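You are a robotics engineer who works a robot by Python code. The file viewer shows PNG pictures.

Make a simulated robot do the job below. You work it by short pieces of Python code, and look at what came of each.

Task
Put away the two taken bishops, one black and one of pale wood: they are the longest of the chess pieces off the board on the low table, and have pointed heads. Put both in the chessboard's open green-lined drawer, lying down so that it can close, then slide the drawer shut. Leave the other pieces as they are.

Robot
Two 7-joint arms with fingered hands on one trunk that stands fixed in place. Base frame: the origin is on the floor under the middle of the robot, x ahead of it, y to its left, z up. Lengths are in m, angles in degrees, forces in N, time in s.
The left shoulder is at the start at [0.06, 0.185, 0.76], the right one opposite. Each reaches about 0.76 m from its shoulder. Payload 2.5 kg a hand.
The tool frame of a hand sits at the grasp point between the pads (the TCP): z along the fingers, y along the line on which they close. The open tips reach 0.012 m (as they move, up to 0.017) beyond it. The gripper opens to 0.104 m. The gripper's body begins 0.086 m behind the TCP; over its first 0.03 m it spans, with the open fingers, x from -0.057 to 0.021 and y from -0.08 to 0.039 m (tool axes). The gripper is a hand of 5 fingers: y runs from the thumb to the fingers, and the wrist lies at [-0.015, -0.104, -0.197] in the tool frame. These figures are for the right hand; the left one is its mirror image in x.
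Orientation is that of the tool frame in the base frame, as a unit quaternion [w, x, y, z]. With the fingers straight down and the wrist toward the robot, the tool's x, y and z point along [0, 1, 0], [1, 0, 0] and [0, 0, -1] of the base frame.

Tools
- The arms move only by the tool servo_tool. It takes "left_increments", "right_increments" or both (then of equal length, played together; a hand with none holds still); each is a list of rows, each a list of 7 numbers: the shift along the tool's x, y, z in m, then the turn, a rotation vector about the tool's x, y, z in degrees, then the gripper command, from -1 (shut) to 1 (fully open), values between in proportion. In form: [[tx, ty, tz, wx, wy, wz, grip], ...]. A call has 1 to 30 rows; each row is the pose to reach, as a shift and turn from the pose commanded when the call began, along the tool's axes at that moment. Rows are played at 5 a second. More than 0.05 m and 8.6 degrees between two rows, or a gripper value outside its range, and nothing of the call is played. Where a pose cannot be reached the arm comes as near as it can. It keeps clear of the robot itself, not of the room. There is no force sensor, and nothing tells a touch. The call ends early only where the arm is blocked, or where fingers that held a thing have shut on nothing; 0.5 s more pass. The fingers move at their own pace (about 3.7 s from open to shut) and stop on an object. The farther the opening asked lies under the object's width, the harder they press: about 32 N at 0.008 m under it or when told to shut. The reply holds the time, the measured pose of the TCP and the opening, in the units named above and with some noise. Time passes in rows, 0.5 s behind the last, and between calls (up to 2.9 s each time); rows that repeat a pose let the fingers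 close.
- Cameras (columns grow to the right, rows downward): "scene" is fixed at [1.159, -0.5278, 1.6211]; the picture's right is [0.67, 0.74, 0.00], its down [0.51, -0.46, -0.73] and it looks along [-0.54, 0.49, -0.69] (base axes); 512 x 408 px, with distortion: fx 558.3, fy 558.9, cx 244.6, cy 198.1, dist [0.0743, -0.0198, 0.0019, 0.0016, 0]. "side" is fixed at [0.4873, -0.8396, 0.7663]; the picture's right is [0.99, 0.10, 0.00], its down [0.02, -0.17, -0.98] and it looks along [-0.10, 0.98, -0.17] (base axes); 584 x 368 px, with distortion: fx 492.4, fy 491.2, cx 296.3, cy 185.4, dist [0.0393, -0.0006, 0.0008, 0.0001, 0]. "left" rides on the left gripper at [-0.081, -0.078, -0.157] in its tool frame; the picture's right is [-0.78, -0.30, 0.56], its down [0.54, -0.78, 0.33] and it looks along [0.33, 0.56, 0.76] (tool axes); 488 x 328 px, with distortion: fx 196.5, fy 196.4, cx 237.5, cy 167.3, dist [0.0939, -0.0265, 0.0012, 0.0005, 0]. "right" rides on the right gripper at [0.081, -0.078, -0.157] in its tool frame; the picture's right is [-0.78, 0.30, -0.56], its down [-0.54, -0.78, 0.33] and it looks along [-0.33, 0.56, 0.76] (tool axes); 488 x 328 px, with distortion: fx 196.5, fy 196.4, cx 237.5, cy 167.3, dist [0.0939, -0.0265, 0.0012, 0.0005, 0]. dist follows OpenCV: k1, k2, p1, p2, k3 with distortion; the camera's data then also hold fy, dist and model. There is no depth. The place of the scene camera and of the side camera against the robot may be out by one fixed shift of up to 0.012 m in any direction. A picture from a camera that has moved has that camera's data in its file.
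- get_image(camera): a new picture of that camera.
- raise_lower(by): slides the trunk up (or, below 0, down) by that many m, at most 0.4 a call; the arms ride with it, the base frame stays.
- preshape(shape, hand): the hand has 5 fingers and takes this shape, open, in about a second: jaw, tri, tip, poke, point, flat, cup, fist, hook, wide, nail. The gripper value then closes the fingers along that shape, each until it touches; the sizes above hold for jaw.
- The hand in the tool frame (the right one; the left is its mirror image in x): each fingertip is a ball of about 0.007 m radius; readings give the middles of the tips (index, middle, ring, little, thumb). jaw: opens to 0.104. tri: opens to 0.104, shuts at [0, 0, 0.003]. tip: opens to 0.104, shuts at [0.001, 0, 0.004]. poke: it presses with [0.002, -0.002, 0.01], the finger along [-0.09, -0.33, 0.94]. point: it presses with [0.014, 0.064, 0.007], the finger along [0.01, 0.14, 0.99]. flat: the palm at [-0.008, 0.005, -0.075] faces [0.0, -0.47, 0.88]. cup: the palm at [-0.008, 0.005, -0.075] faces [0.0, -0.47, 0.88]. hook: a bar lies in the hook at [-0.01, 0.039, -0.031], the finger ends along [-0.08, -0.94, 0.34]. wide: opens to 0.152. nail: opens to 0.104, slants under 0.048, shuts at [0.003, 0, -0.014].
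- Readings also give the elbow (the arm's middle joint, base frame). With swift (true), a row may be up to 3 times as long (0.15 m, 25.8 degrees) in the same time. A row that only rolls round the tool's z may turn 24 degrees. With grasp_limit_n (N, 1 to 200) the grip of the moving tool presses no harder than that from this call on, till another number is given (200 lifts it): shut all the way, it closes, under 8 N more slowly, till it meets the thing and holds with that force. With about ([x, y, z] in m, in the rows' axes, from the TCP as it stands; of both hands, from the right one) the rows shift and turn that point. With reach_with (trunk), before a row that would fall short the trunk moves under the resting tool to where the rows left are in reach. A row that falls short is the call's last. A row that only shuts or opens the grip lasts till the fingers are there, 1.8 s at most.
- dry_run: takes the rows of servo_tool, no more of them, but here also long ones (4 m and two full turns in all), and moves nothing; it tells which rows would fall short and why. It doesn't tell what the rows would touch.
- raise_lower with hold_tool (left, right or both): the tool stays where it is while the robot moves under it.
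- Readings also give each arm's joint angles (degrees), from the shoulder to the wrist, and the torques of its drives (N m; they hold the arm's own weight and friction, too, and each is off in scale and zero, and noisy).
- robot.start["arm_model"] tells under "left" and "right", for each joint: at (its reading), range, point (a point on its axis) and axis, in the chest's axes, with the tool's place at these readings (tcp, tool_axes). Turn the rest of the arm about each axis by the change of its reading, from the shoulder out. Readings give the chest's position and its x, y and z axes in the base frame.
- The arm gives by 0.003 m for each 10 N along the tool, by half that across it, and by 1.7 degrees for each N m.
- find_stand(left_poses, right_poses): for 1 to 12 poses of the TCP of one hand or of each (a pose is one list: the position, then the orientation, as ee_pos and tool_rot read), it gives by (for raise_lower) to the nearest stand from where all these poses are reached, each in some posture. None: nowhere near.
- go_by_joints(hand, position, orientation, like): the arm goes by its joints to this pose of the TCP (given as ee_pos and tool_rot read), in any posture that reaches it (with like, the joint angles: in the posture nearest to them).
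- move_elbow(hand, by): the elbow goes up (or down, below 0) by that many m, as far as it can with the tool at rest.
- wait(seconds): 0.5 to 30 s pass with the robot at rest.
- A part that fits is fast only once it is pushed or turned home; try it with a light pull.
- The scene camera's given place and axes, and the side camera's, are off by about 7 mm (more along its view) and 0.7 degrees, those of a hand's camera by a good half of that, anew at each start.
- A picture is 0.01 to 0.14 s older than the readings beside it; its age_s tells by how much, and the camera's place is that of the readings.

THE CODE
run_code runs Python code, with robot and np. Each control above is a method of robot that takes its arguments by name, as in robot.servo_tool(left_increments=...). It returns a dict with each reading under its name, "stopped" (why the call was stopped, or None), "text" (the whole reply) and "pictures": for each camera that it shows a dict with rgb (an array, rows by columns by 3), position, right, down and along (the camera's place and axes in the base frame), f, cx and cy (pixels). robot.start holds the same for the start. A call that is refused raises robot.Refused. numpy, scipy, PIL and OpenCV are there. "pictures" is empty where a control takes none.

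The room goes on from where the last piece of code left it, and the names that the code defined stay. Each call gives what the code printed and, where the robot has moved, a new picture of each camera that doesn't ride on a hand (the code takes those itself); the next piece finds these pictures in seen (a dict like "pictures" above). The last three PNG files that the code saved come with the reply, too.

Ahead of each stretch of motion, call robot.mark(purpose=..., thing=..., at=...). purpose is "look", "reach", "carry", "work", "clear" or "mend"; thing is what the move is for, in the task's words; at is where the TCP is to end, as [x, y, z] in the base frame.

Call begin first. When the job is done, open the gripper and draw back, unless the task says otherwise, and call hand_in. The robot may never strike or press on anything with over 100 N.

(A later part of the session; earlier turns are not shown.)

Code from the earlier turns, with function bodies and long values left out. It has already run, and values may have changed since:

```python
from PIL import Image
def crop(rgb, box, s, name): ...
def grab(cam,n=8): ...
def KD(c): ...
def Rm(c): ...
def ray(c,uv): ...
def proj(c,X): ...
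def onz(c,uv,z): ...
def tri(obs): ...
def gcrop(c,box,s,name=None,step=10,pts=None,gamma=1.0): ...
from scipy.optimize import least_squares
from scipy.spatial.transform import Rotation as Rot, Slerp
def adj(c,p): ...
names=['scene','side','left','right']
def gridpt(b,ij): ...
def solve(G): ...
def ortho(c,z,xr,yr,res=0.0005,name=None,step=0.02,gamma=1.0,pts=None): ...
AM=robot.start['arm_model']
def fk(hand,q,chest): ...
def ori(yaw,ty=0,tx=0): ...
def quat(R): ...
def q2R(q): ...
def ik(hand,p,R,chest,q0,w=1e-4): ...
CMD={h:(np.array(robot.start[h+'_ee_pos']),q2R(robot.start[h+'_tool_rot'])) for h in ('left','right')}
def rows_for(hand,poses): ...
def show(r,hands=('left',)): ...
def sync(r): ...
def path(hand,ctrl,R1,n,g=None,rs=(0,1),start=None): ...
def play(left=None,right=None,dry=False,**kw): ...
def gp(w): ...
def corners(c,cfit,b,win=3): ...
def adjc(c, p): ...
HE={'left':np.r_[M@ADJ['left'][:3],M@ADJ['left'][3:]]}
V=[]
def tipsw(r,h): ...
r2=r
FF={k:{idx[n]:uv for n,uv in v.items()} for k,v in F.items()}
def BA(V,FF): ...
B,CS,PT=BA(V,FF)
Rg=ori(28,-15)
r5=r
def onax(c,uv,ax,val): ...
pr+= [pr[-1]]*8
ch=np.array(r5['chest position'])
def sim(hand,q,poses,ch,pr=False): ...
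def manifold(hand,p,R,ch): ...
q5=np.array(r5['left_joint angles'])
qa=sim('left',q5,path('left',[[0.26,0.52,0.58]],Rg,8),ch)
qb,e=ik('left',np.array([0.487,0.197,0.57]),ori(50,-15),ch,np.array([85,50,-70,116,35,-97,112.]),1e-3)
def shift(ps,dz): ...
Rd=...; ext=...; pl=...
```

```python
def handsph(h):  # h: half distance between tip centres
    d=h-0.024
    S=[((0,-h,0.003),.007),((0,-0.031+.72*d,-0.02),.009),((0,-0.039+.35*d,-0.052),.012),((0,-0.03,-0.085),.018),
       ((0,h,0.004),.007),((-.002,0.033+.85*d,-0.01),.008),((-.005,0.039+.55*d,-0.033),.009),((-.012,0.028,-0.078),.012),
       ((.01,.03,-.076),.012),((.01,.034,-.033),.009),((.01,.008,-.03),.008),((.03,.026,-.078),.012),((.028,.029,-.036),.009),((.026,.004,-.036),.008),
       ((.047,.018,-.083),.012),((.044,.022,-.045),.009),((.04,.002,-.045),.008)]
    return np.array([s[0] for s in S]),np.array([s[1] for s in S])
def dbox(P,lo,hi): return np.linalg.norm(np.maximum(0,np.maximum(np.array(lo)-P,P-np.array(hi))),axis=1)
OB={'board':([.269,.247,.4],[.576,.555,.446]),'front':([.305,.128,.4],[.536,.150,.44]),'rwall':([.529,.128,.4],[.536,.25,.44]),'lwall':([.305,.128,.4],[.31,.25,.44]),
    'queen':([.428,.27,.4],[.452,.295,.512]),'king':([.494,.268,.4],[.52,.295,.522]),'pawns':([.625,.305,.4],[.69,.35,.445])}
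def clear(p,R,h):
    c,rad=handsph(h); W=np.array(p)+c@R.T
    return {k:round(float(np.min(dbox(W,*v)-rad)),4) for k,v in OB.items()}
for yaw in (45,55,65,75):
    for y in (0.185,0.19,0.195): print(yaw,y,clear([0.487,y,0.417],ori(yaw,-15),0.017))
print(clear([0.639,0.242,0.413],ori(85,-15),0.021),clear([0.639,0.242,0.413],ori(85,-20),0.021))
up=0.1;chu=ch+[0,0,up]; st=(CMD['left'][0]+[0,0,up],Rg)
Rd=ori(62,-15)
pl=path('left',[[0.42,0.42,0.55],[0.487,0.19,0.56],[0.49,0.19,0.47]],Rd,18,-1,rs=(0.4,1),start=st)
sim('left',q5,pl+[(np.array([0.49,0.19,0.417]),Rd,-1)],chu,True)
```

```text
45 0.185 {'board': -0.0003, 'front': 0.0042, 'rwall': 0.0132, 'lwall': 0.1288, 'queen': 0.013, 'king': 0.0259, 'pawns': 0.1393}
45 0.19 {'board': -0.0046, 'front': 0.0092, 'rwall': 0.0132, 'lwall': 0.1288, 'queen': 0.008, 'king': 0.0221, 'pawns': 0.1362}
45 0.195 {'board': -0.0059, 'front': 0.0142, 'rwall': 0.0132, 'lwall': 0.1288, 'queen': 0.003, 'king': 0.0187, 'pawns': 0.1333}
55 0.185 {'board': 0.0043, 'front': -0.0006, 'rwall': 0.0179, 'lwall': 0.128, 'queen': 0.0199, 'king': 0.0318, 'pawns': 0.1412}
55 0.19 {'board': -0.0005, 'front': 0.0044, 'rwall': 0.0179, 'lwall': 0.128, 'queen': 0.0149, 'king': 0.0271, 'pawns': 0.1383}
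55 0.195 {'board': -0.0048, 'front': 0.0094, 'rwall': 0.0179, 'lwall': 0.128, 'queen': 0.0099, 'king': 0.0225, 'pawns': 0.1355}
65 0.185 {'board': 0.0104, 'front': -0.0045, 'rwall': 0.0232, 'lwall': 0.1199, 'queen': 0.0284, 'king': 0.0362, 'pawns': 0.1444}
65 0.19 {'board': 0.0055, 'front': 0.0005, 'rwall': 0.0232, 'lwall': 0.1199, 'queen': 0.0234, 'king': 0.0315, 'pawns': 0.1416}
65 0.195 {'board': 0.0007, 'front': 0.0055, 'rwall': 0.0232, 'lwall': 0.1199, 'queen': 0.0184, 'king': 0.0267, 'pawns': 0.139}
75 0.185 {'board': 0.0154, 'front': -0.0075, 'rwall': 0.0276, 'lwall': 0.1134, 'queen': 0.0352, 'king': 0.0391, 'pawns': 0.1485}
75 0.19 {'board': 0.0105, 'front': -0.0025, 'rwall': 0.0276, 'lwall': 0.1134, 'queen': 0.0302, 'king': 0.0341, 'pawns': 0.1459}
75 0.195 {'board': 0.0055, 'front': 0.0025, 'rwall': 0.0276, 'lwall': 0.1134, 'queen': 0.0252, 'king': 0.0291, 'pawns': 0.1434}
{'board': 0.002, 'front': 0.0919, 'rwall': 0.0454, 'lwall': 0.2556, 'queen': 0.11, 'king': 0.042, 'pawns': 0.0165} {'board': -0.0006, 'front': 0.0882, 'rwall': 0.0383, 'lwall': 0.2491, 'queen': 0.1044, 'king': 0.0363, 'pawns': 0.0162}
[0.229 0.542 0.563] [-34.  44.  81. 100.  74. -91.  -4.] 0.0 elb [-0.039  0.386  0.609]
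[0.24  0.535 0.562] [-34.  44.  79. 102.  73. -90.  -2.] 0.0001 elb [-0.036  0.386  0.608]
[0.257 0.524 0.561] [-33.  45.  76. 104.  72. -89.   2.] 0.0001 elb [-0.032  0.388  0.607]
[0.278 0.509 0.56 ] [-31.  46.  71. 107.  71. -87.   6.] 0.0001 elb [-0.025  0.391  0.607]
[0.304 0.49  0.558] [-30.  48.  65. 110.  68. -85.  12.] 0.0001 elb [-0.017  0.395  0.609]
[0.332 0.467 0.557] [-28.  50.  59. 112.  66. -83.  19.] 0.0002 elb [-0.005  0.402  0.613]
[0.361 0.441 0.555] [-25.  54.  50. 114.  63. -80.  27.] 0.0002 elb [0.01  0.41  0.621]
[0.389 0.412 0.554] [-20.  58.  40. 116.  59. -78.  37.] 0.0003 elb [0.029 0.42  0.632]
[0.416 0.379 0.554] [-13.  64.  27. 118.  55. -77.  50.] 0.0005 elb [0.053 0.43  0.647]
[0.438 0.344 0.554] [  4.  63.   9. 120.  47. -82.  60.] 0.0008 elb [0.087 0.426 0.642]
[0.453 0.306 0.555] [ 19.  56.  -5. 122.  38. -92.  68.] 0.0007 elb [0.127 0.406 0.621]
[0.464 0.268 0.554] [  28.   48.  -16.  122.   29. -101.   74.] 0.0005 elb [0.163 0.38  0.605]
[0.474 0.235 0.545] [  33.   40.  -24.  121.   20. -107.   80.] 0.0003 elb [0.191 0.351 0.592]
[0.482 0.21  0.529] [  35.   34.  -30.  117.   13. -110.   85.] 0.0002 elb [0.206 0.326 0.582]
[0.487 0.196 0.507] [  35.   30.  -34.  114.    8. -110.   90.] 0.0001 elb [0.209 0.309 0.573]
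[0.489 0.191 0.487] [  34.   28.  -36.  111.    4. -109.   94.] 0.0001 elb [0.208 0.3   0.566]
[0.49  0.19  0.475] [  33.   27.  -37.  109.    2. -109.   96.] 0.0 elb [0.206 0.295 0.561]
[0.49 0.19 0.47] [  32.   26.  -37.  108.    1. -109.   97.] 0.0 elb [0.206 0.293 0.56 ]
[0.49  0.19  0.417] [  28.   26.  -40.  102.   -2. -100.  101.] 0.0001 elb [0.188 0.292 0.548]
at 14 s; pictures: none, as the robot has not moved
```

```python
def handsph(h):
    d=h-0.024
    S=[((0,-h,0.003),.007),((0,-0.031-.72*d,-0.02),.009),((0,-0.035-.55*d,-0.036),.009),((0,-0.039-.35*d,-0.052),.012),((0,-0.03,-0.085),.018),
       ((0,h,0.004),.007),((-.002,0.033+.85*d,-0.01),.008),((-.005,0.039+.55*d,-0.033),.009),((-.012,0.028,-0.078),.012),
       ((.01,.03,-.076),.012),((.01,.034,-.033),.009),((.01,.008,-.03),.008),((.03,.026,-.078),.012),((.028,.029,-.036),.009),((.026,.004,-.036),.008),
       ((.047,.018,-.083),.012),((.044,.022,-.045),.009),((.04,.002,-.045),.008)]
    return np.array([s[0] for s in S]),np.array([s[1] for s in S])
Rd=ori(65,-15); Pd=np.array([0.49,0.187,0.417]); print(clear(Pd,Rd,0.017))
robot.mark(purpose='carry',thing='pale bishop',at=Pd.tolist())
r=robot.raise_lower(by=0.1); show(r,('left','right'))
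for h in CMD: CMD[h]=(CMD[h][0]+[0,0,0.1],CMD[h][1]); print(h,np.array(r[h+'_ee_pos'])-CMD[h][0])
pl=path('left',[[0.42,0.42,0.55],[0.482,0.195,0.565],[0.49,0.187,0.54],[0.49,0.187,0.465]],Rd,22,-1,rs=(0.4,1))
PRw=np.array([0.39,0.0,0.47]); RR=ori(25,30)
pr=path('right',[[0.41,-0.03,0.62],PRw],RR,13,1); pr+=[pr[-1]]*9
ext=[(Pd,Rd,-1),(Pd+[0,0,.06],Rd,-1),(np.array([0.64,0.23,0.48]),ori(82,-14),-1),(np.array([0.64,0.242,0.413]),ori(82,-14),-1)]
print(min(min(clear(p,R,0.012)[k] for k in ('queen','king')) for p,R,g in pl))
d=play(pl+ext,pr+[pr[-1]]*4,dry=True)
if d['text'].startswith('every row') and r['stopped'] is None:
    r=play(pl,pr); r6=r
    C6={k:grab(k,6) for k in names}
    gcrop(C6['left'],(0,0,488,328),3,'a.png',step=20)
    gcrop(C6['side'],(250,120,430,290),6,'b.png')
    gcrop(C6['right'],(0,0,488,328),3,'c.png',step=20)
```

```text
{'board': 0.0085, 'front': 0.0067, 'rwall': 0.0202, 'lwall': 0.1227, 'queen': 0.0264, 'king': 0.0331, 'pawns': 0.1408}
t 15.3 stopped None chest [0.0003, 0.0005, 0.7593]
left [0.2261, 0.5445, 0.5626] [0.11, 0.51, 0.851, -0.067] gap 0.0024 q [-34.7, 44.0, 81.5, 100.2, 74.3, -91.4, -4.7] elbow [-0.0377, 0.3843, 0.6098]
  tips [[-0.0005, 0.0097, 0.0053], [0.0093, -0.0023, -0.0585], [0.0245, -0.0049, -0.0645], [0.0368, -0.0059, -0.0701], [0.0001, -0.0123, 0.0028]] tau [-0.15, 6.43, 3.27, 1.27, 0.26, 0.65, 0.07]
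right [0.4366, 0.025, 0.6908] [-0.001, 0.708, 0.706, 0.001] gap 0.1037 q [109.2, 17.2, -83.2, 103.5, -106.3, 95.2, -95.4] elbow [0.3086, -0.2469, 0.8486]
  tips [[0.0061, 0.0579, 0.0029], [-0.0108, 0.0591, 0.0035], [-0.0279, 0.0594, 0.0004], [-0.0432, 0.0576, -0.019], [-0.0002, -0.0598, 0.002]] tau [9.04, 1.42, 4.72, -1.56, -0.53, 0.01, -0.11]
left [ 0.0007  0.0002 -0.0003]
right [ 0.0004 -0.0012 -0.0026]
0.0296
every row is in reach
left fingertips at the last pose, as now bent (base frame): [[0.643, 0.251, 0.407], [0.617, 0.244, 0.467], [0.6, 0.243, 0.469], [0.587, 0.244, 0.471], [0.639, 0.231, 0.408]]
right fingertips at the last pose, as now bent (base frame): [[0.441, 0.03, 0.469], [0.447, 0.018, 0.459], [0.455, 0.002, 0.454], [0.462, -0.019, 0.463], [0.337, -0.025, 0.467]]
left err [-0.0005  0.0013  0.    ] [ 0.2194  0.2353 -0.1448]
right err [ 0.0009 -0.0005 -0.0018] [-0.0284  0.0645  0.304 ]
t 20.1 stopped None chest [0.0002, 0.0009, 0.7609]
left [0.4895, 0.1883, 0.465] [0.125, 0.216, 0.968, -0.027] gap 0.0024 q [37.7, 29.8, -46.0, 106.1, 7.0, -109.4, 106.7] elbow [0.2155, 0.3098, 0.5788]
  tips [[-0.0005, 0.0097, 0.0053], [0.0093, -0.0023, -0.0585], [0.0245, -0.0049, -0.0645], [0.0368, -0.0059, -0.0701], [0.0001, -0.0123, 0.0028]] tau [10.28, 1.13, 2.51, 1.46, -0.59, 0.15, 0.06]
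right [0.3909, -0.0005, 0.4682] [-0.219, 0.517, 0.816, 0.138] gap 0.1037 q [68.6, 49.3, -93.5, 116.2, -125.2, 34.0, -117.4] elbow [0.2363, -0.3763, 0.6888]
  tips [[0.0061, 0.0579, 0.0029], [-0.0108, 0.0591, 0.0035], [-0.0279, 0.0594, 0.0004], [-0.0432, 0.0576, -0.019], [-0.0002, -0.0598, 0.002]] tau [7.2, 1.44, 4.75, 2.46, -0.1, -1.02, -0.11]
at 20 s; pictures: scene, side, a.png, b.png, c.png
```

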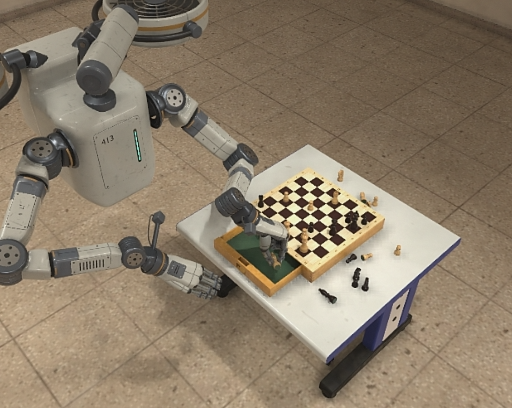

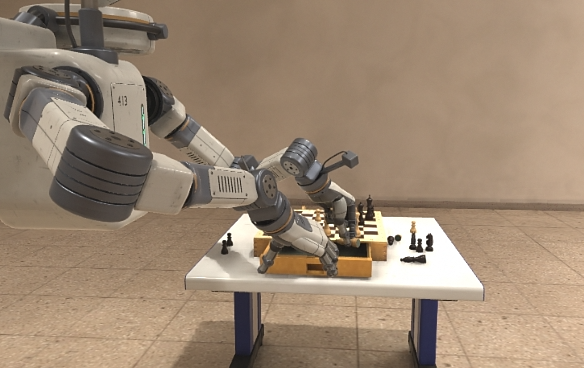

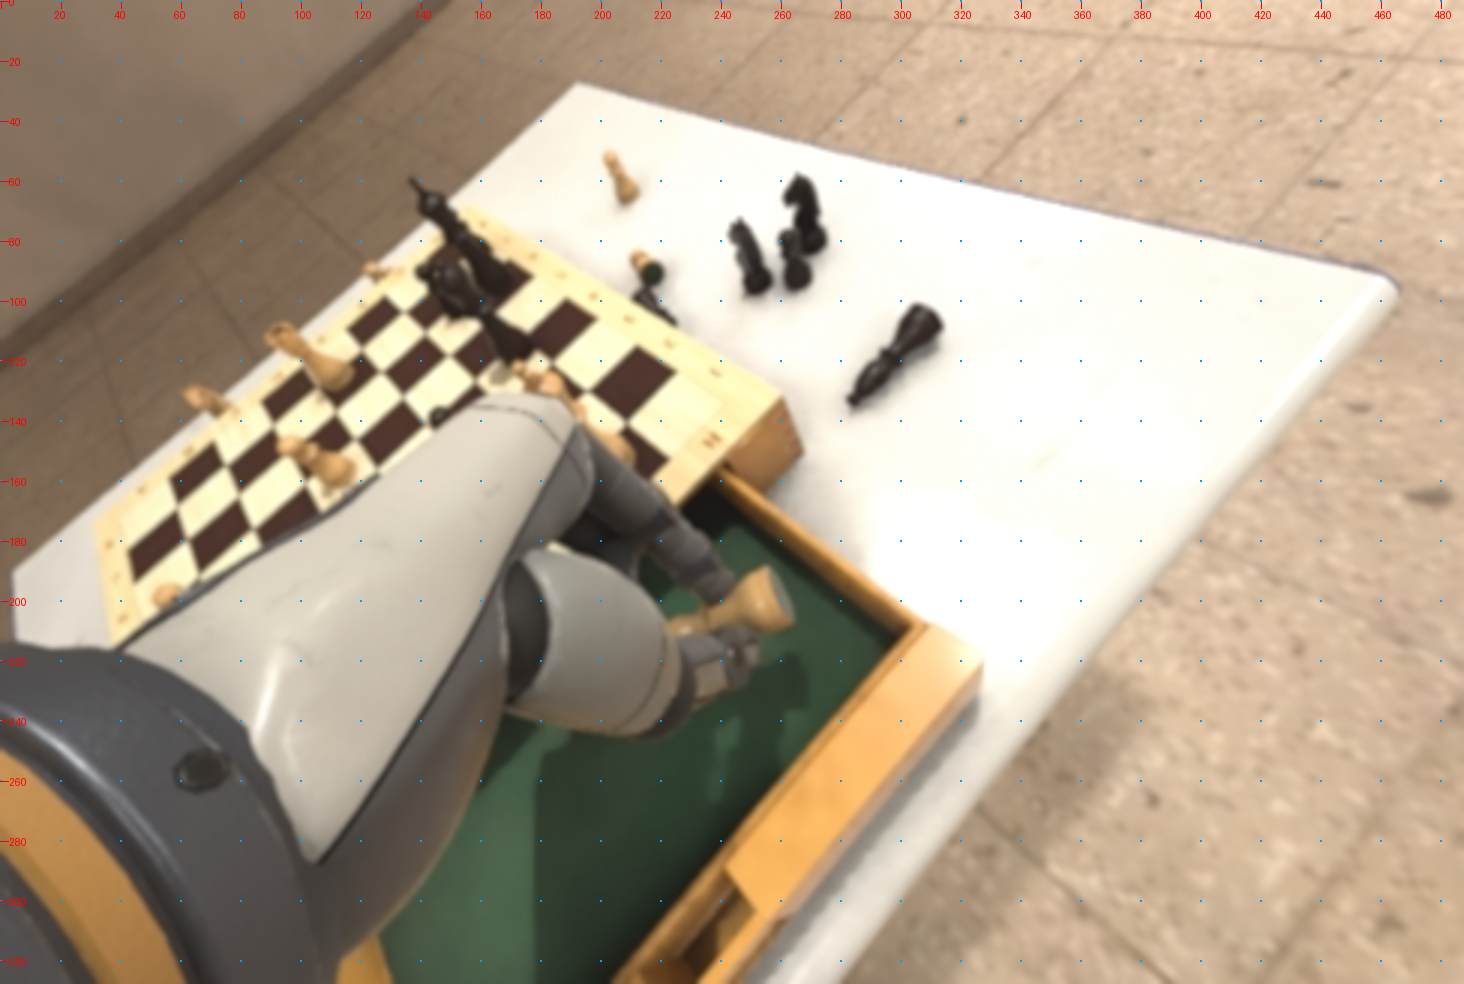

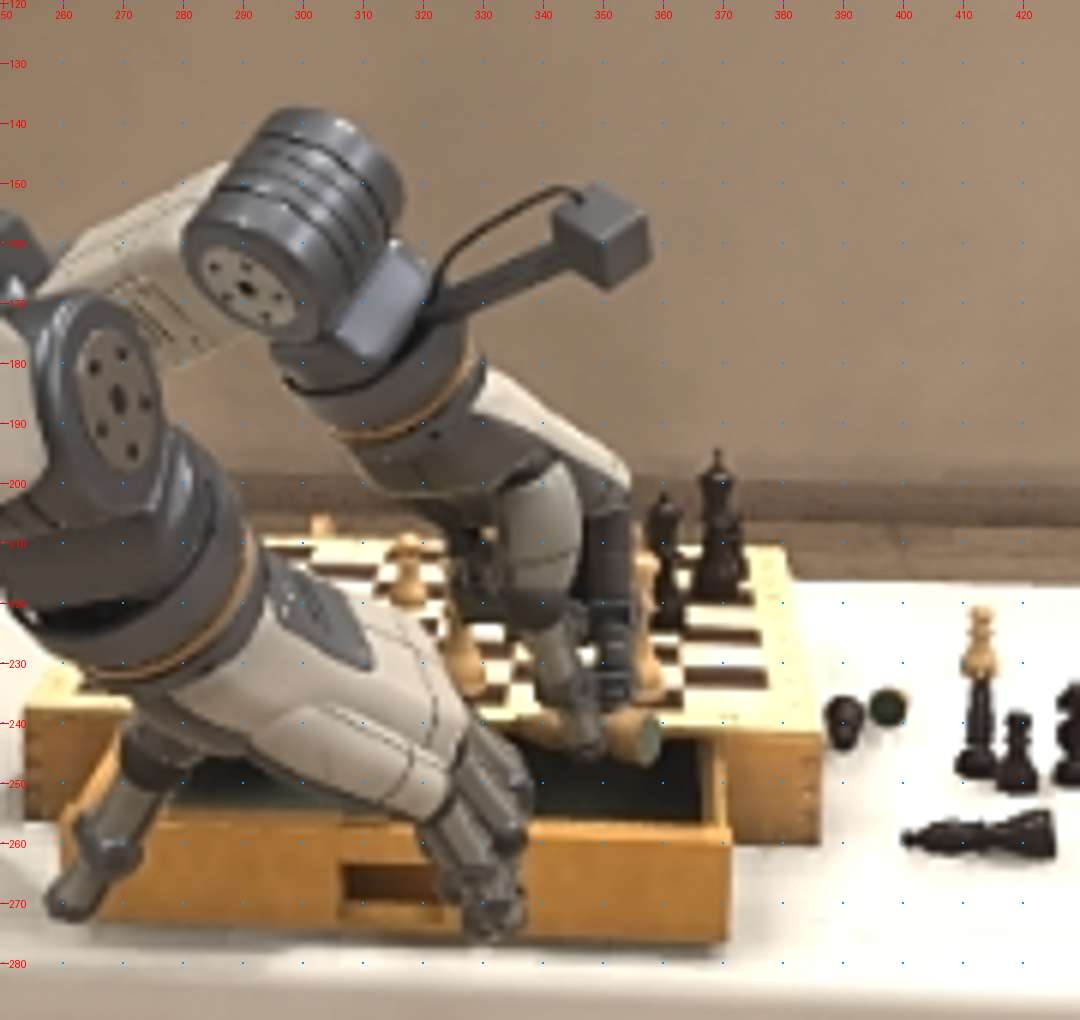

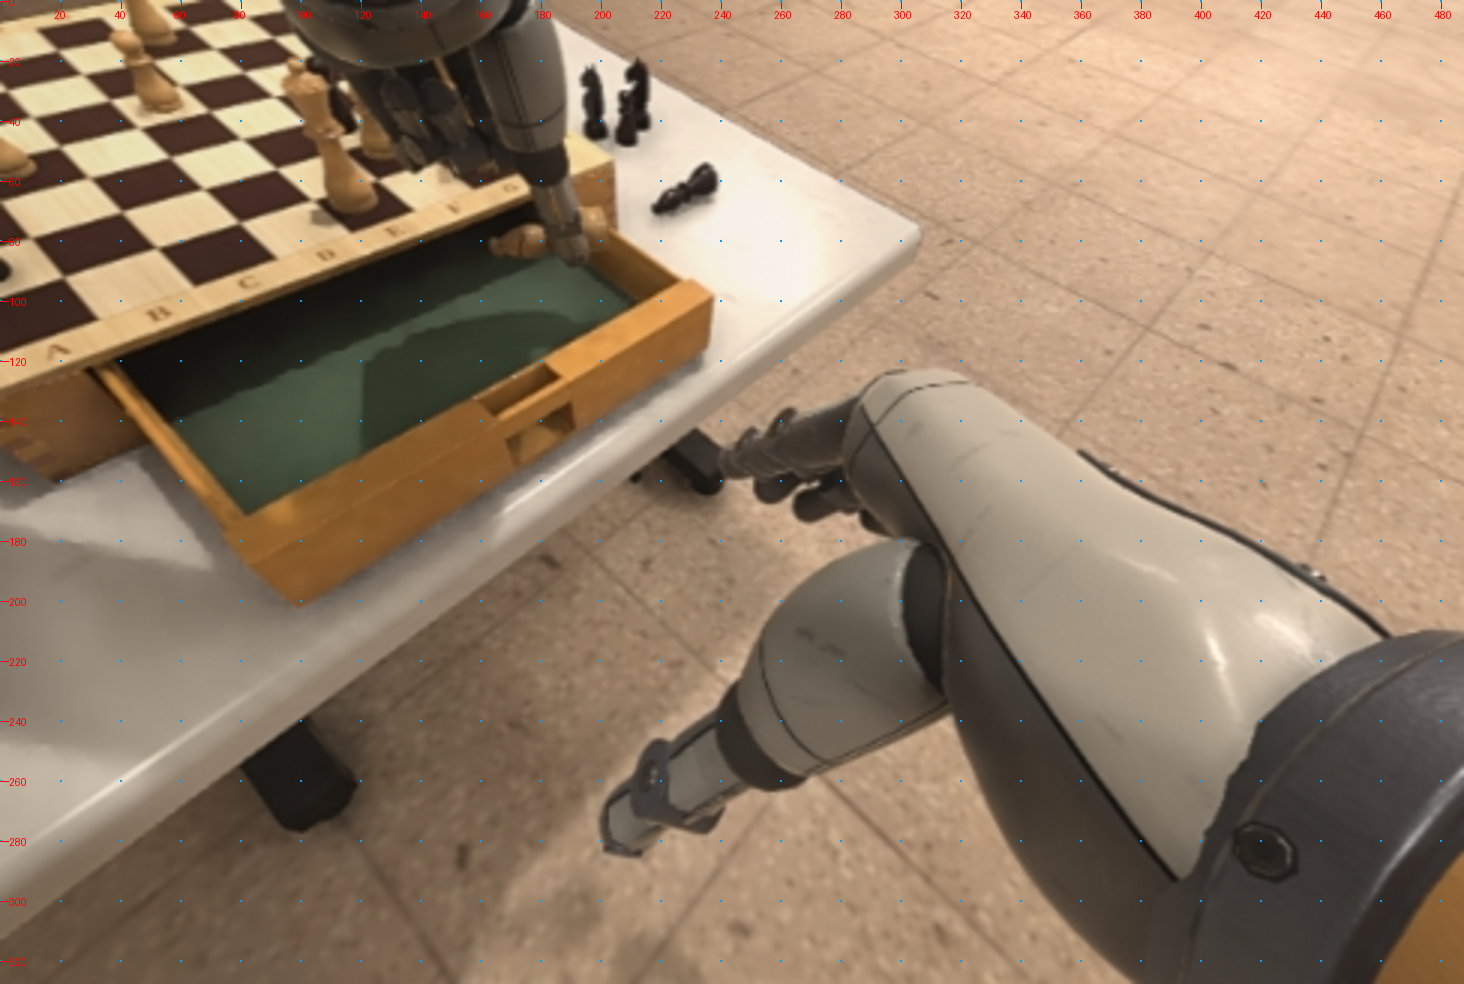

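```python
for n,c in (('left',C6['left']),('right',C6['right'])):
    o=corners(c,adjc(c,HE[n]),B,4); print(n,len(o)); V.append([n,c,o,[]])
FF.pop('floorR',None)
FF['b80'][6]=(260,131); FF['b80low'][6]=(267.3,150); FF['dR'][6]=(327,220.5); FF['dR'][7]=(237.3,98.3); FF['b80'][7]=(204,53.5); FF['bbtip'][6]=(282.5,135); FF['bbtip'][7]=(216.7,69.7)
B,CS,PT=BA(V,FF)
P6=np.array(r6['left_ee_pos']);R6=q2R(r6['left_tool_rot'])
c_,rad=handsph(0.011); W=P6+c_@R6.T
def withrgb(c,src): d=dict(c); d['rgb']=src['rgb']; return d
a=gcrop(C6['right'],(90,0,215,100),7,pts=proj(CS[7],W),gamma=.6)
b=gcrop(C6['scene'],(245,205,315,275),10,pts=proj(CS[0],W),gamma=.7)
Image.fromarray(np.hstack([a,b])).save('a.png')
gcrop(C6['left'],(220,130,340,240),9,'b.png',gamma=.5)
print(tri([(CS[4],(358,242.7)),(CS[6],(259.5,198))]),tri([(CS[4],(333.5,240)),(CS[7],(162.5,81.3))]))
a=ortho(CS[6],0.409,(0.57,0.69),(0.19,0.29),0.0002,step=.01,gamma=.6); b=ortho(CS[0],0.409,(0.57,0.69),(0.19,0.29),0.0002,step=.01,gamma=.6)
Image.fromarray(np.hstack([a,b])).save('c.png')
```

```text
left 13
right 16
[ 0.4233  0.4     0.4469 -0.0115  0.034 ] 33.187339797313015 436 [0.0006 0.0008 0.001  0.0021 0.0001]
scene [-0.0023  0.0027  0.0082] [-0.178   0.2394  0.2271]
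side [-0.006   0.0065 -0.0076] [0.1216 0.0968 0.1922]
left [-0.0002 -0.0009 -0.0014] [-0.0066  0.1577  0.0391]
right [0.0005 0.0021 0.0068] [ 0.0318  0.0465 -0.1724]
b00 [0.2683 0.2481 0.4455]
b80 [0.5742 0.2449 0.4455]
b88 [0.5798 0.5476 0.448 ]
b08 [0.2718 0.5544 0.4463]
b80low [0.5749 0.2456 0.4008]
dR [0.5352 0.1262 0.44  ]
dL [0.3046 0.1288 0.4395]
dRlow [0.5348 0.1276 0.4039]
bbtip [0.604  0.242  0.4055]
pbase [0.2375 0.5259 0.4111]
(array([0.5089, 0.1794, 0.4597]), [array([-0.1,  0. ]), array([ 0.1, -0.1])]) (array([0.4568, 0.2017, 0.4589]), [array([ 0.4, -0.5]), array([-0.2,  0.9])])
at 20 s; pictures: a.png, b.png, c.png
```

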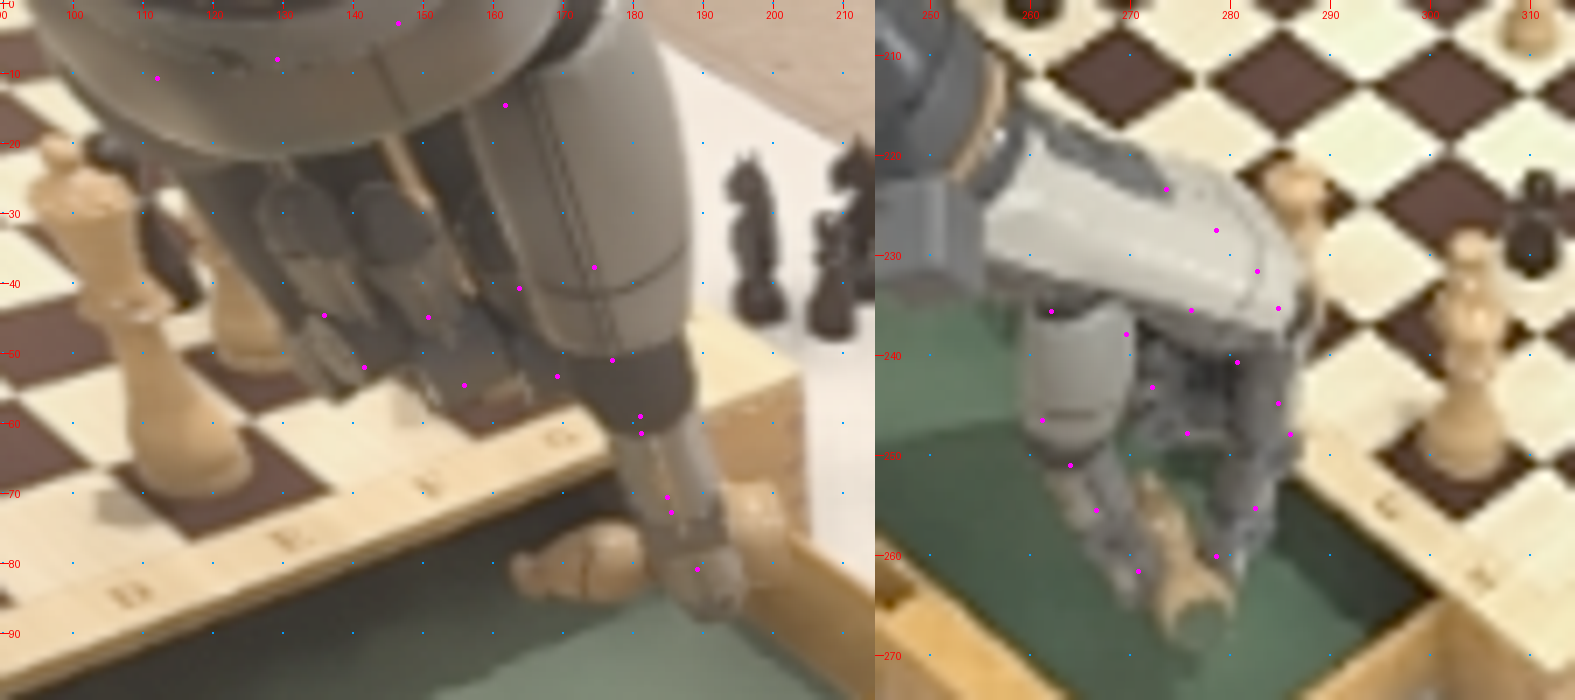

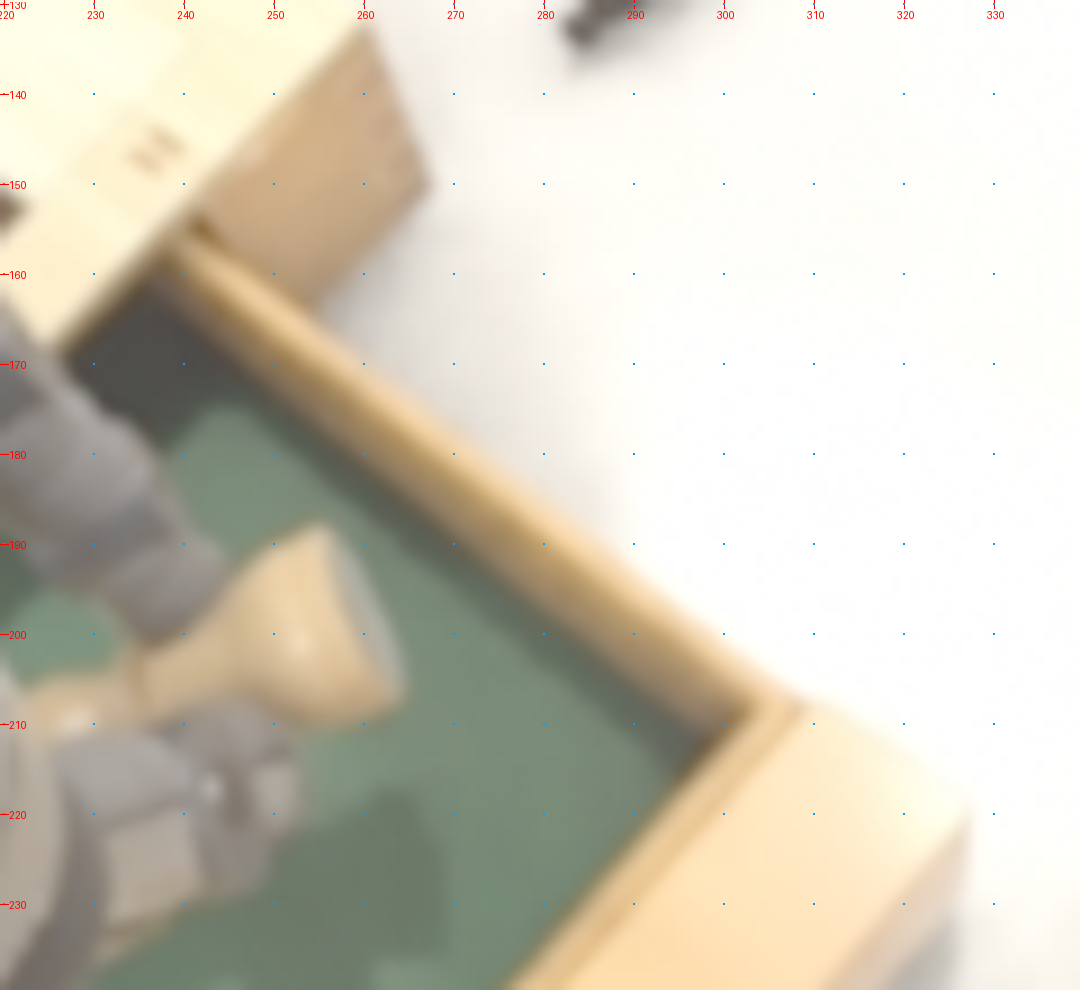

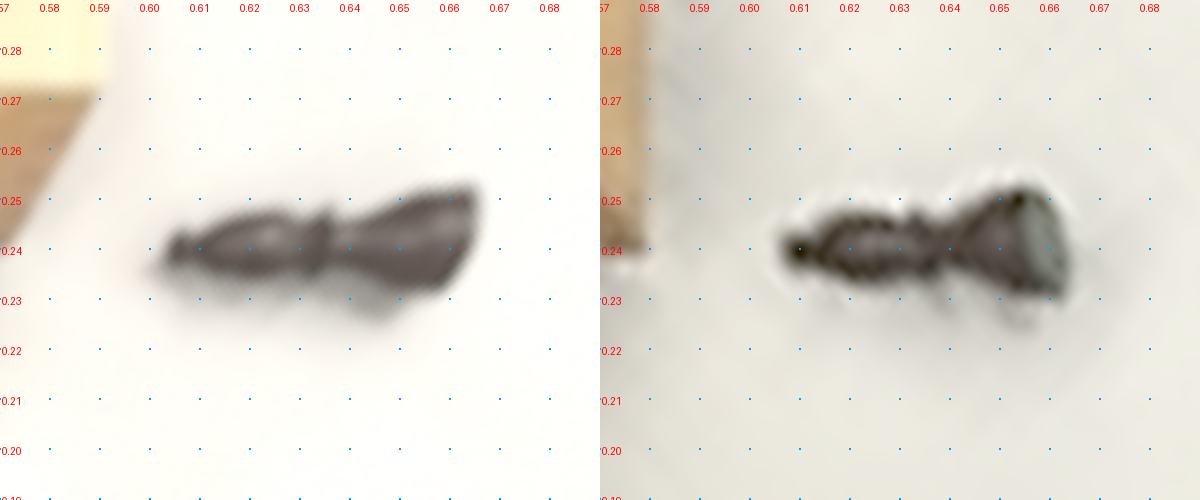

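```python
OB['board']=([.268,.245,.4],[.575,.555,.446]); OB['front']=([.305,.127,.4],[.536,.149,.44])
Pd=np.array([0.49,0.1855,0.4205]); print(clear(Pd,Rd,0.019))
robot.mark(purpose='carry',thing='pale bishop',at=Pd.tolist())
r=play(path('left',[Pd],Rd,7,-1))
a=gcrop(grab('left',3),(200,150,310,260),6,gamma=.7)
if r['stopped'] is None:
    robot.mark(purpose='clear',thing='pale bishop',at=(Pd+[0,0,0.06]).tolist())
    r=play([(Pd,Rd,gp(0.022))]); r7=r
    C7={k:grab(k,3) for k in names}
    b=gcrop(C7['left'],(200,150,310,260),6,gamma=.7); Image.fromarray(np.hstack([a,b])).save('a.png')
    gcrop(C7['right'],(80,10,250,150),7,'b.png',gamma=.7)
for yaw in (90,85,80,75):
    for ty in (-8,-12,-16):
        for tx in (0,-4):
            R=ori(yaw,ty,tx); p=np.array([0.6405,0.2413,0.409])-0.004*R[:,2]
            w=p+R@[0.015,-0.104,-0.197]
            print(yaw,ty,tx,clear(p,R,0.02)['board'],'reach',[round(float(np.linalg.norm(w-[0.06,0.185,cz])),3) for cz in (0.76,0.73,0.70)],R[2,1].round(3))
```

```text
{'board': 0.0089, 'front': 0.0049, 'rwall': 0.0194, 'lwall': 0.1239, 'queen': 0.0279, 'king': 0.0345, 'pawns': 0.1408}
left err [0.0001 0.0011 0.0003] [ 0.3448  0.2074 -0.2411]
t 21.6 stopped None chest [0.0001, 0.0009, 0.761]
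left [0.4901, 0.1866, 0.4208] [0.125, 0.217, 0.968, -0.026] gap 0.0024 q [33.6, 28.9, -47.8, 101.5, 3.6, -102.6, 109.1] elbow [0.2059, 0.3043, 0.567]
  tips [[-0.0005, 0.0097, 0.0053], [0.0093, -0.0023, -0.0585], [0.0245, -0.0049, -0.0645], [0.0368, -0.0059, -0.0701], [0.0001, -0.0123, 0.0028]] tau [8.27, 1.49, 2.34, 1.33, -0.37, 0.27, 0.0]
left err [ 0.      0.0013 -0.0002] [ 0.2194  0.2353 -0.1448]
t 22.9 stopped None chest [0.0001, 0.0009, 0.7609]
left [0.49, 0.1868, 0.4203] [0.125, 0.216, 0.968, -0.027] gap 0.0298 q [33.5, 29.0, -47.8, 101.5, 3.7, -102.6, 109.1] elbow [0.2059, 0.3043, 0.567]
  tips [[-0.0003, 0.0199, 0.0041], [0.0077, -0.0045, -0.0478], [0.0255, -0.0065, -0.0587], [0.0358, -0.0083, -0.0639], [-0.0008, -0.0236, 0.0031]] tau [9.18, 1.1, 2.06, 1.46, -0.28, 0.03, -0.04]
90 -8 0 0.007 reach [0.561, 0.554, 0.548] 0.0
90 -8 -4 0.0076 reach [0.565, 0.557, 0.551] 0.07
90 -12 0 0.0034 reach [0.549, 0.541, 0.535] 0.0
90 -12 -4 0.0037 reach [0.553, 0.545, 0.538] 0.07
90 -16 0 0.0007 reach [0.538, 0.53, 0.523] 0.0
90 -16 -4 0.0007 reach [0.542, 0.533, 0.526] 0.07
85 -8 0 0.009 reach [0.552, 0.545, 0.539] 0.0
85 -8 -4 0.0093 reach [0.555, 0.547, 0.54] 0.07
85 -12 0 0.0055 reach [0.54, 0.532, 0.526] 0.0
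85 -12 -4 0.0055 reach [0.543, 0.534, 0.528] 0.07
85 -16 0 0.0028 reach [0.529, 0.521, 0.514] 0.0
85 -16 -4 0.0026 reach [0.531, 0.523, 0.515] 0.07
80 -8 0 0.0114 reach [0.544, 0.536, 0.53] 0.0
80 -8 -4 0.0114 reach [0.545, 0.537, 0.53] 0.07
80 -12 0 0.008 reach [0.532, 0.524, 0.517] 0.0
80 -12 -4 0.0077 reach [0.533, 0.525, 0.518] 0.07
80 -16 0 0.0054 reach [0.521, 0.512, 0.505] 0.0
80 -16 -4 0.0049 reach [0.522, 0.513, 0.506] 0.07
75 -8 0 0.014 reach [0.536, 0.528, 0.522] 0.0
75 -8 -4 0.0133 reach [0.536, 0.528, 0.521] 0.07
75 -12 0 0.0106 reach [0.524, 0.516, 0.509] 0.0
75 -12 -4 0.0099 reach [0.524, 0.515, 0.508] 0.07
75 -16 0 0.0078 reach [0.513, 0.504, 0.497] 0.0
75 -16 -4 0.0072 reach [0.513, 0.504, 0.497] 0.07
at 23 s; pictures: scene, side, a.png, b.png
```

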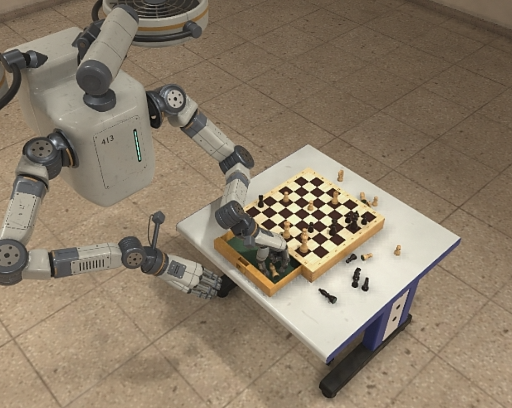

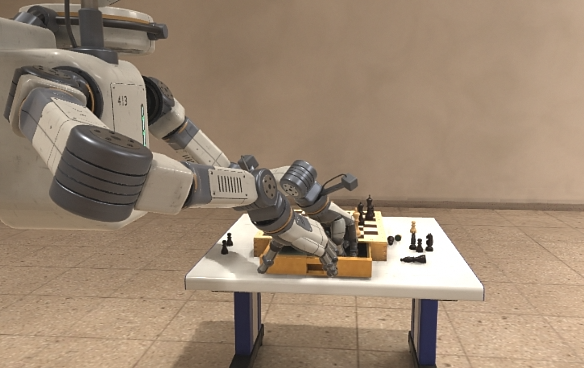

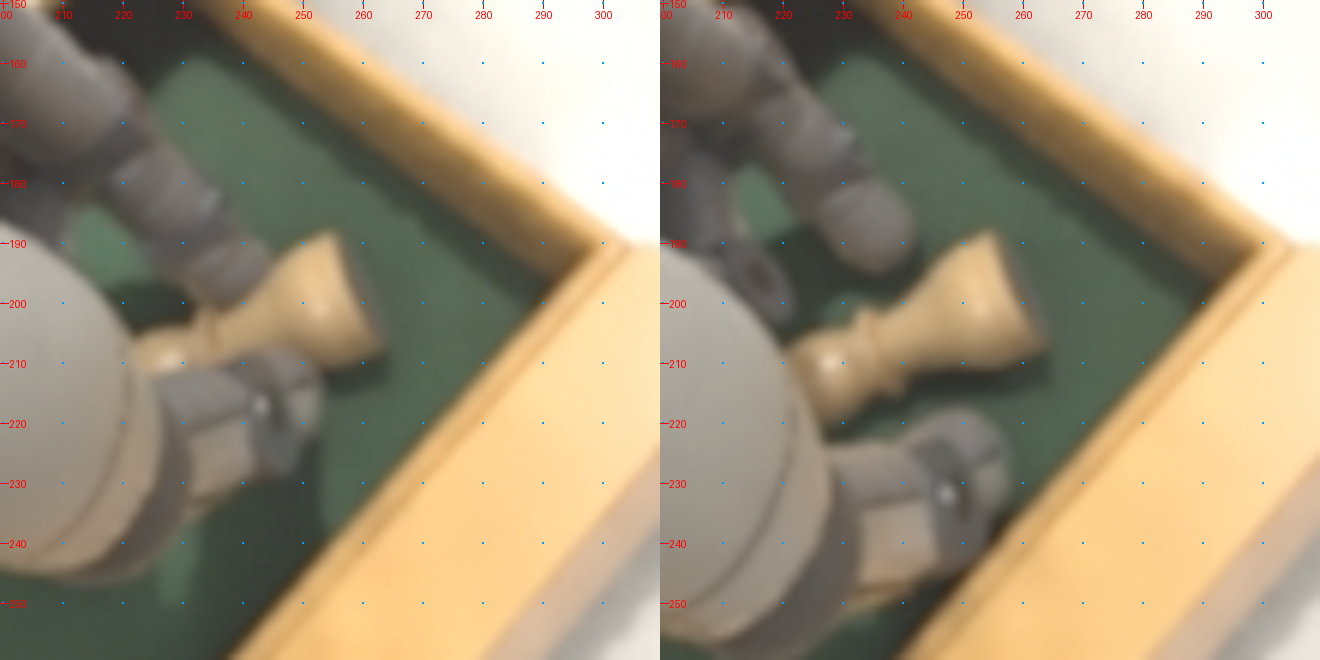

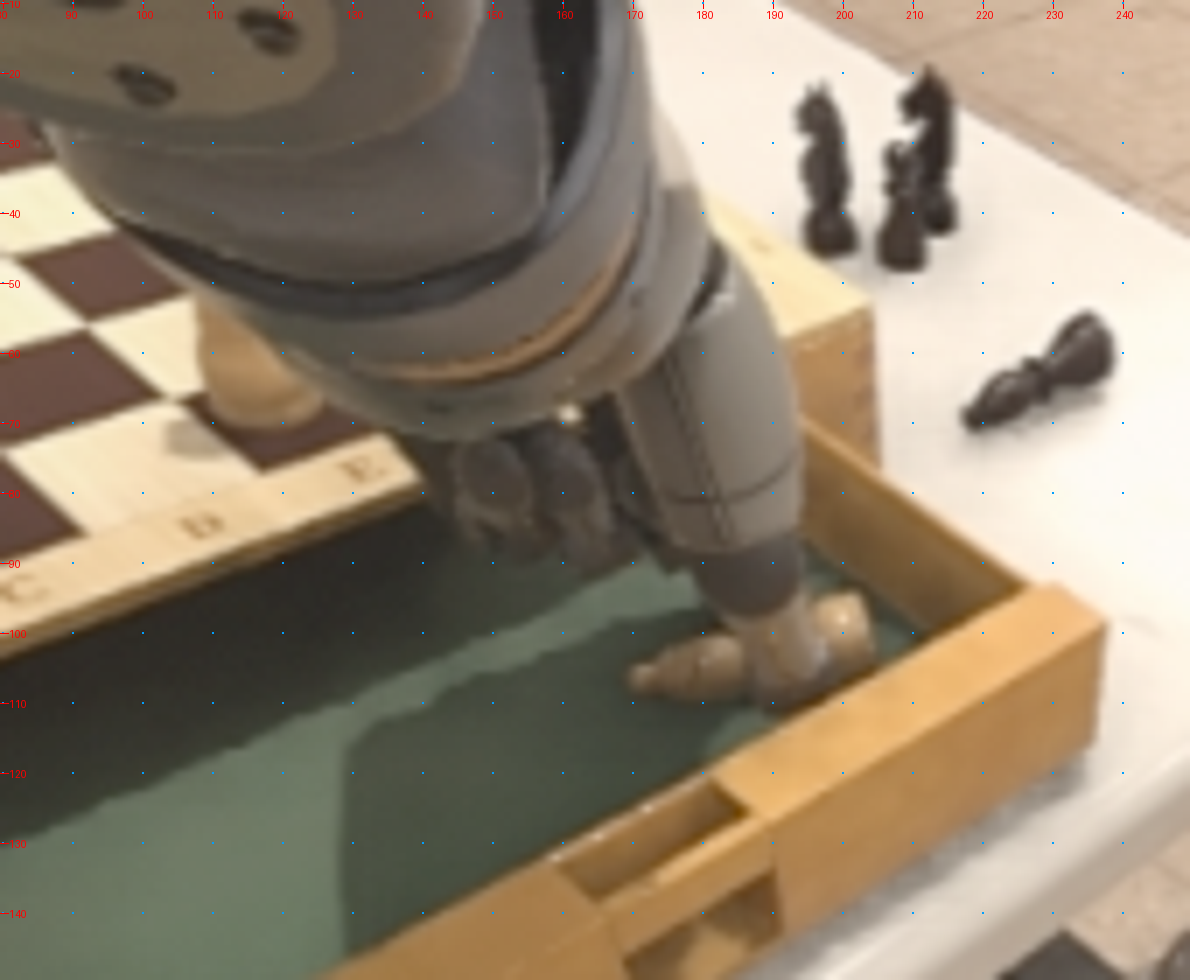

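```python
Rb=ori(80,-15); Pb=np.array([0.6400,0.2408,0.4088])-0.004*Rb[:,2]
pl=path('left',[[0.49,0.186,0.485],[0.62,0.20,0.495],Pb+[0,0,0.06],Pb+[0,0,0.03]],Rb,16,gp(0.025),rs=(0.3,0.9))
print({k:min(clear(p,R,0.02)[k] for p,R,g in pl+[(Pb,Rb,0)]) for k in OB})
d=play(pl+[(Pb,Rb,gp(0.025))],dry=True)
if d['text'].startswith('every row'):
    robot.mark(purpose='reach',thing='black bishop',at=Pb.tolist())
    r=play(pl); r8=r
    C8={k:grab(k,6) for k in names}
    gcrop(C8['left'],(0,0,488,328),3,'a.png',step=20)
    gcrop(C8['right'],(120,0,280,150),7,'b.png',gamma=.7)
    c=adjc(C8['left'],HE['left'])
    ortho(c,0.409,(0.56,0.70),(0.18,0.30),0.0002,'c.png',step=.01,gamma=.6,pts=tipsw(r,'left')[[0,4]])
```

```text
{'board': 0.0055, 'front': 0.0045, 'rwall': 0.0187, 'lwall': 0.125, 'queen': 0.0275, 'king': 0.0248, 'pawns': 0.0181}
every row is in reach
left fingertips at the last pose, as now bent (base frame): [[0.643, 0.261, 0.407], [0.618, 0.241, 0.455], [0.599, 0.242, 0.461], [0.587, 0.242, 0.464], [0.636, 0.218, 0.408]]
left err [-0.1471 -0.0547 -0.0042] [  0.2022   0.2613 -15.2557]
time: 23.8
left_ee_pos: [0.4919, 0.1863, 0.4385]
left_tool_rot: [0.125, 0.217, 0.968, -0.027]
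left_finger_gap: 0.0227
left_shape: tip
left_fingertips: [[0.0007, 0.0187, 0.004], [0.0088, -0.0039, -0.048], [0.0253, -0.0073, -0.0564], [0.0357, -0.0071, -0.0616], [-0.0002, -0.0205, 0.0032]]
left_joint angles: [35.2, 28.9, -46.6, 103.1, 4.7, -105.3, 107.5]
left_joint torques: [10.22, 0.92, 2.5, 1.36, -0.55, 0.13, -0.01]
left_elbow: [0.2108, 0.3064, 0.5699]
right_ee_pos: [0.3909, -0.0005, 0.4683]
right_tool_rot: [-0.219, 0.517, 0.816, 0.138]
right_finger_gap: 0.1037
right_shape: jaw
right_fingertips: [[0.0061, 0.0579, 0.0029], [-0.0108, 0.0591, 0.0035], [-0.0279, 0.0594, 0.0004], [-0.0432, 0.0576, -0.019], [-0.0002, -0.0598, 0.002]]
right_joint angles: [68.7, 49.3, -93.5, 116.2, -125.2, 34.0, -117.4]
right_joint torques: [7.26, 1.68, 4.72, 2.45, -0.12, -1.0, -0.11]
right_elbow: [0.2363, -0.3763, 0.6888]
left joints allow a turn about the tool's z of: [100.0, -20.0]
trunk travel left (down, up): [-0.155, 0.785]
chest position: [0.0002, 0.0009, 0.7609]
chest axes: [[1.0, 0.0, 0.0], [0.0, 1.0, 0.0], [0.0, 0.0, 1.0]]
stopped in row 3 (left hand): the held thing left the tool; the commanded pose is now the measured one
t 23.8 stopped stopped in row 3 (left hand): the held thing left the tool; the commanded pose is now the measured one chest [0.0002, 0.0009, 0.7609]
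left [0.4919, 0.1863, 0.4385] [0.125, 0.217, 0.968, -0.027] gap 0.0227 q [35.2, 28.9, -46.6, 103.1, 4.7, -105.3, 107.5] elbow [0.2108, 0.3064, 0.5699]
  tips [[0.0007, 0.0187, 0.004], [0.0088, -0.0039, -0.048], [0.0253, -0.0073, -0.0564], [0.0357, -0.0071, -0.0616], [-0.0002, -0.0205, 0.0032]] tau [10.22, 0.92, 2.5, 1.36, -0.55, 0.13, -0.01]
at 24 s; pictures: scene, side, a.png, b.png, c.png
```

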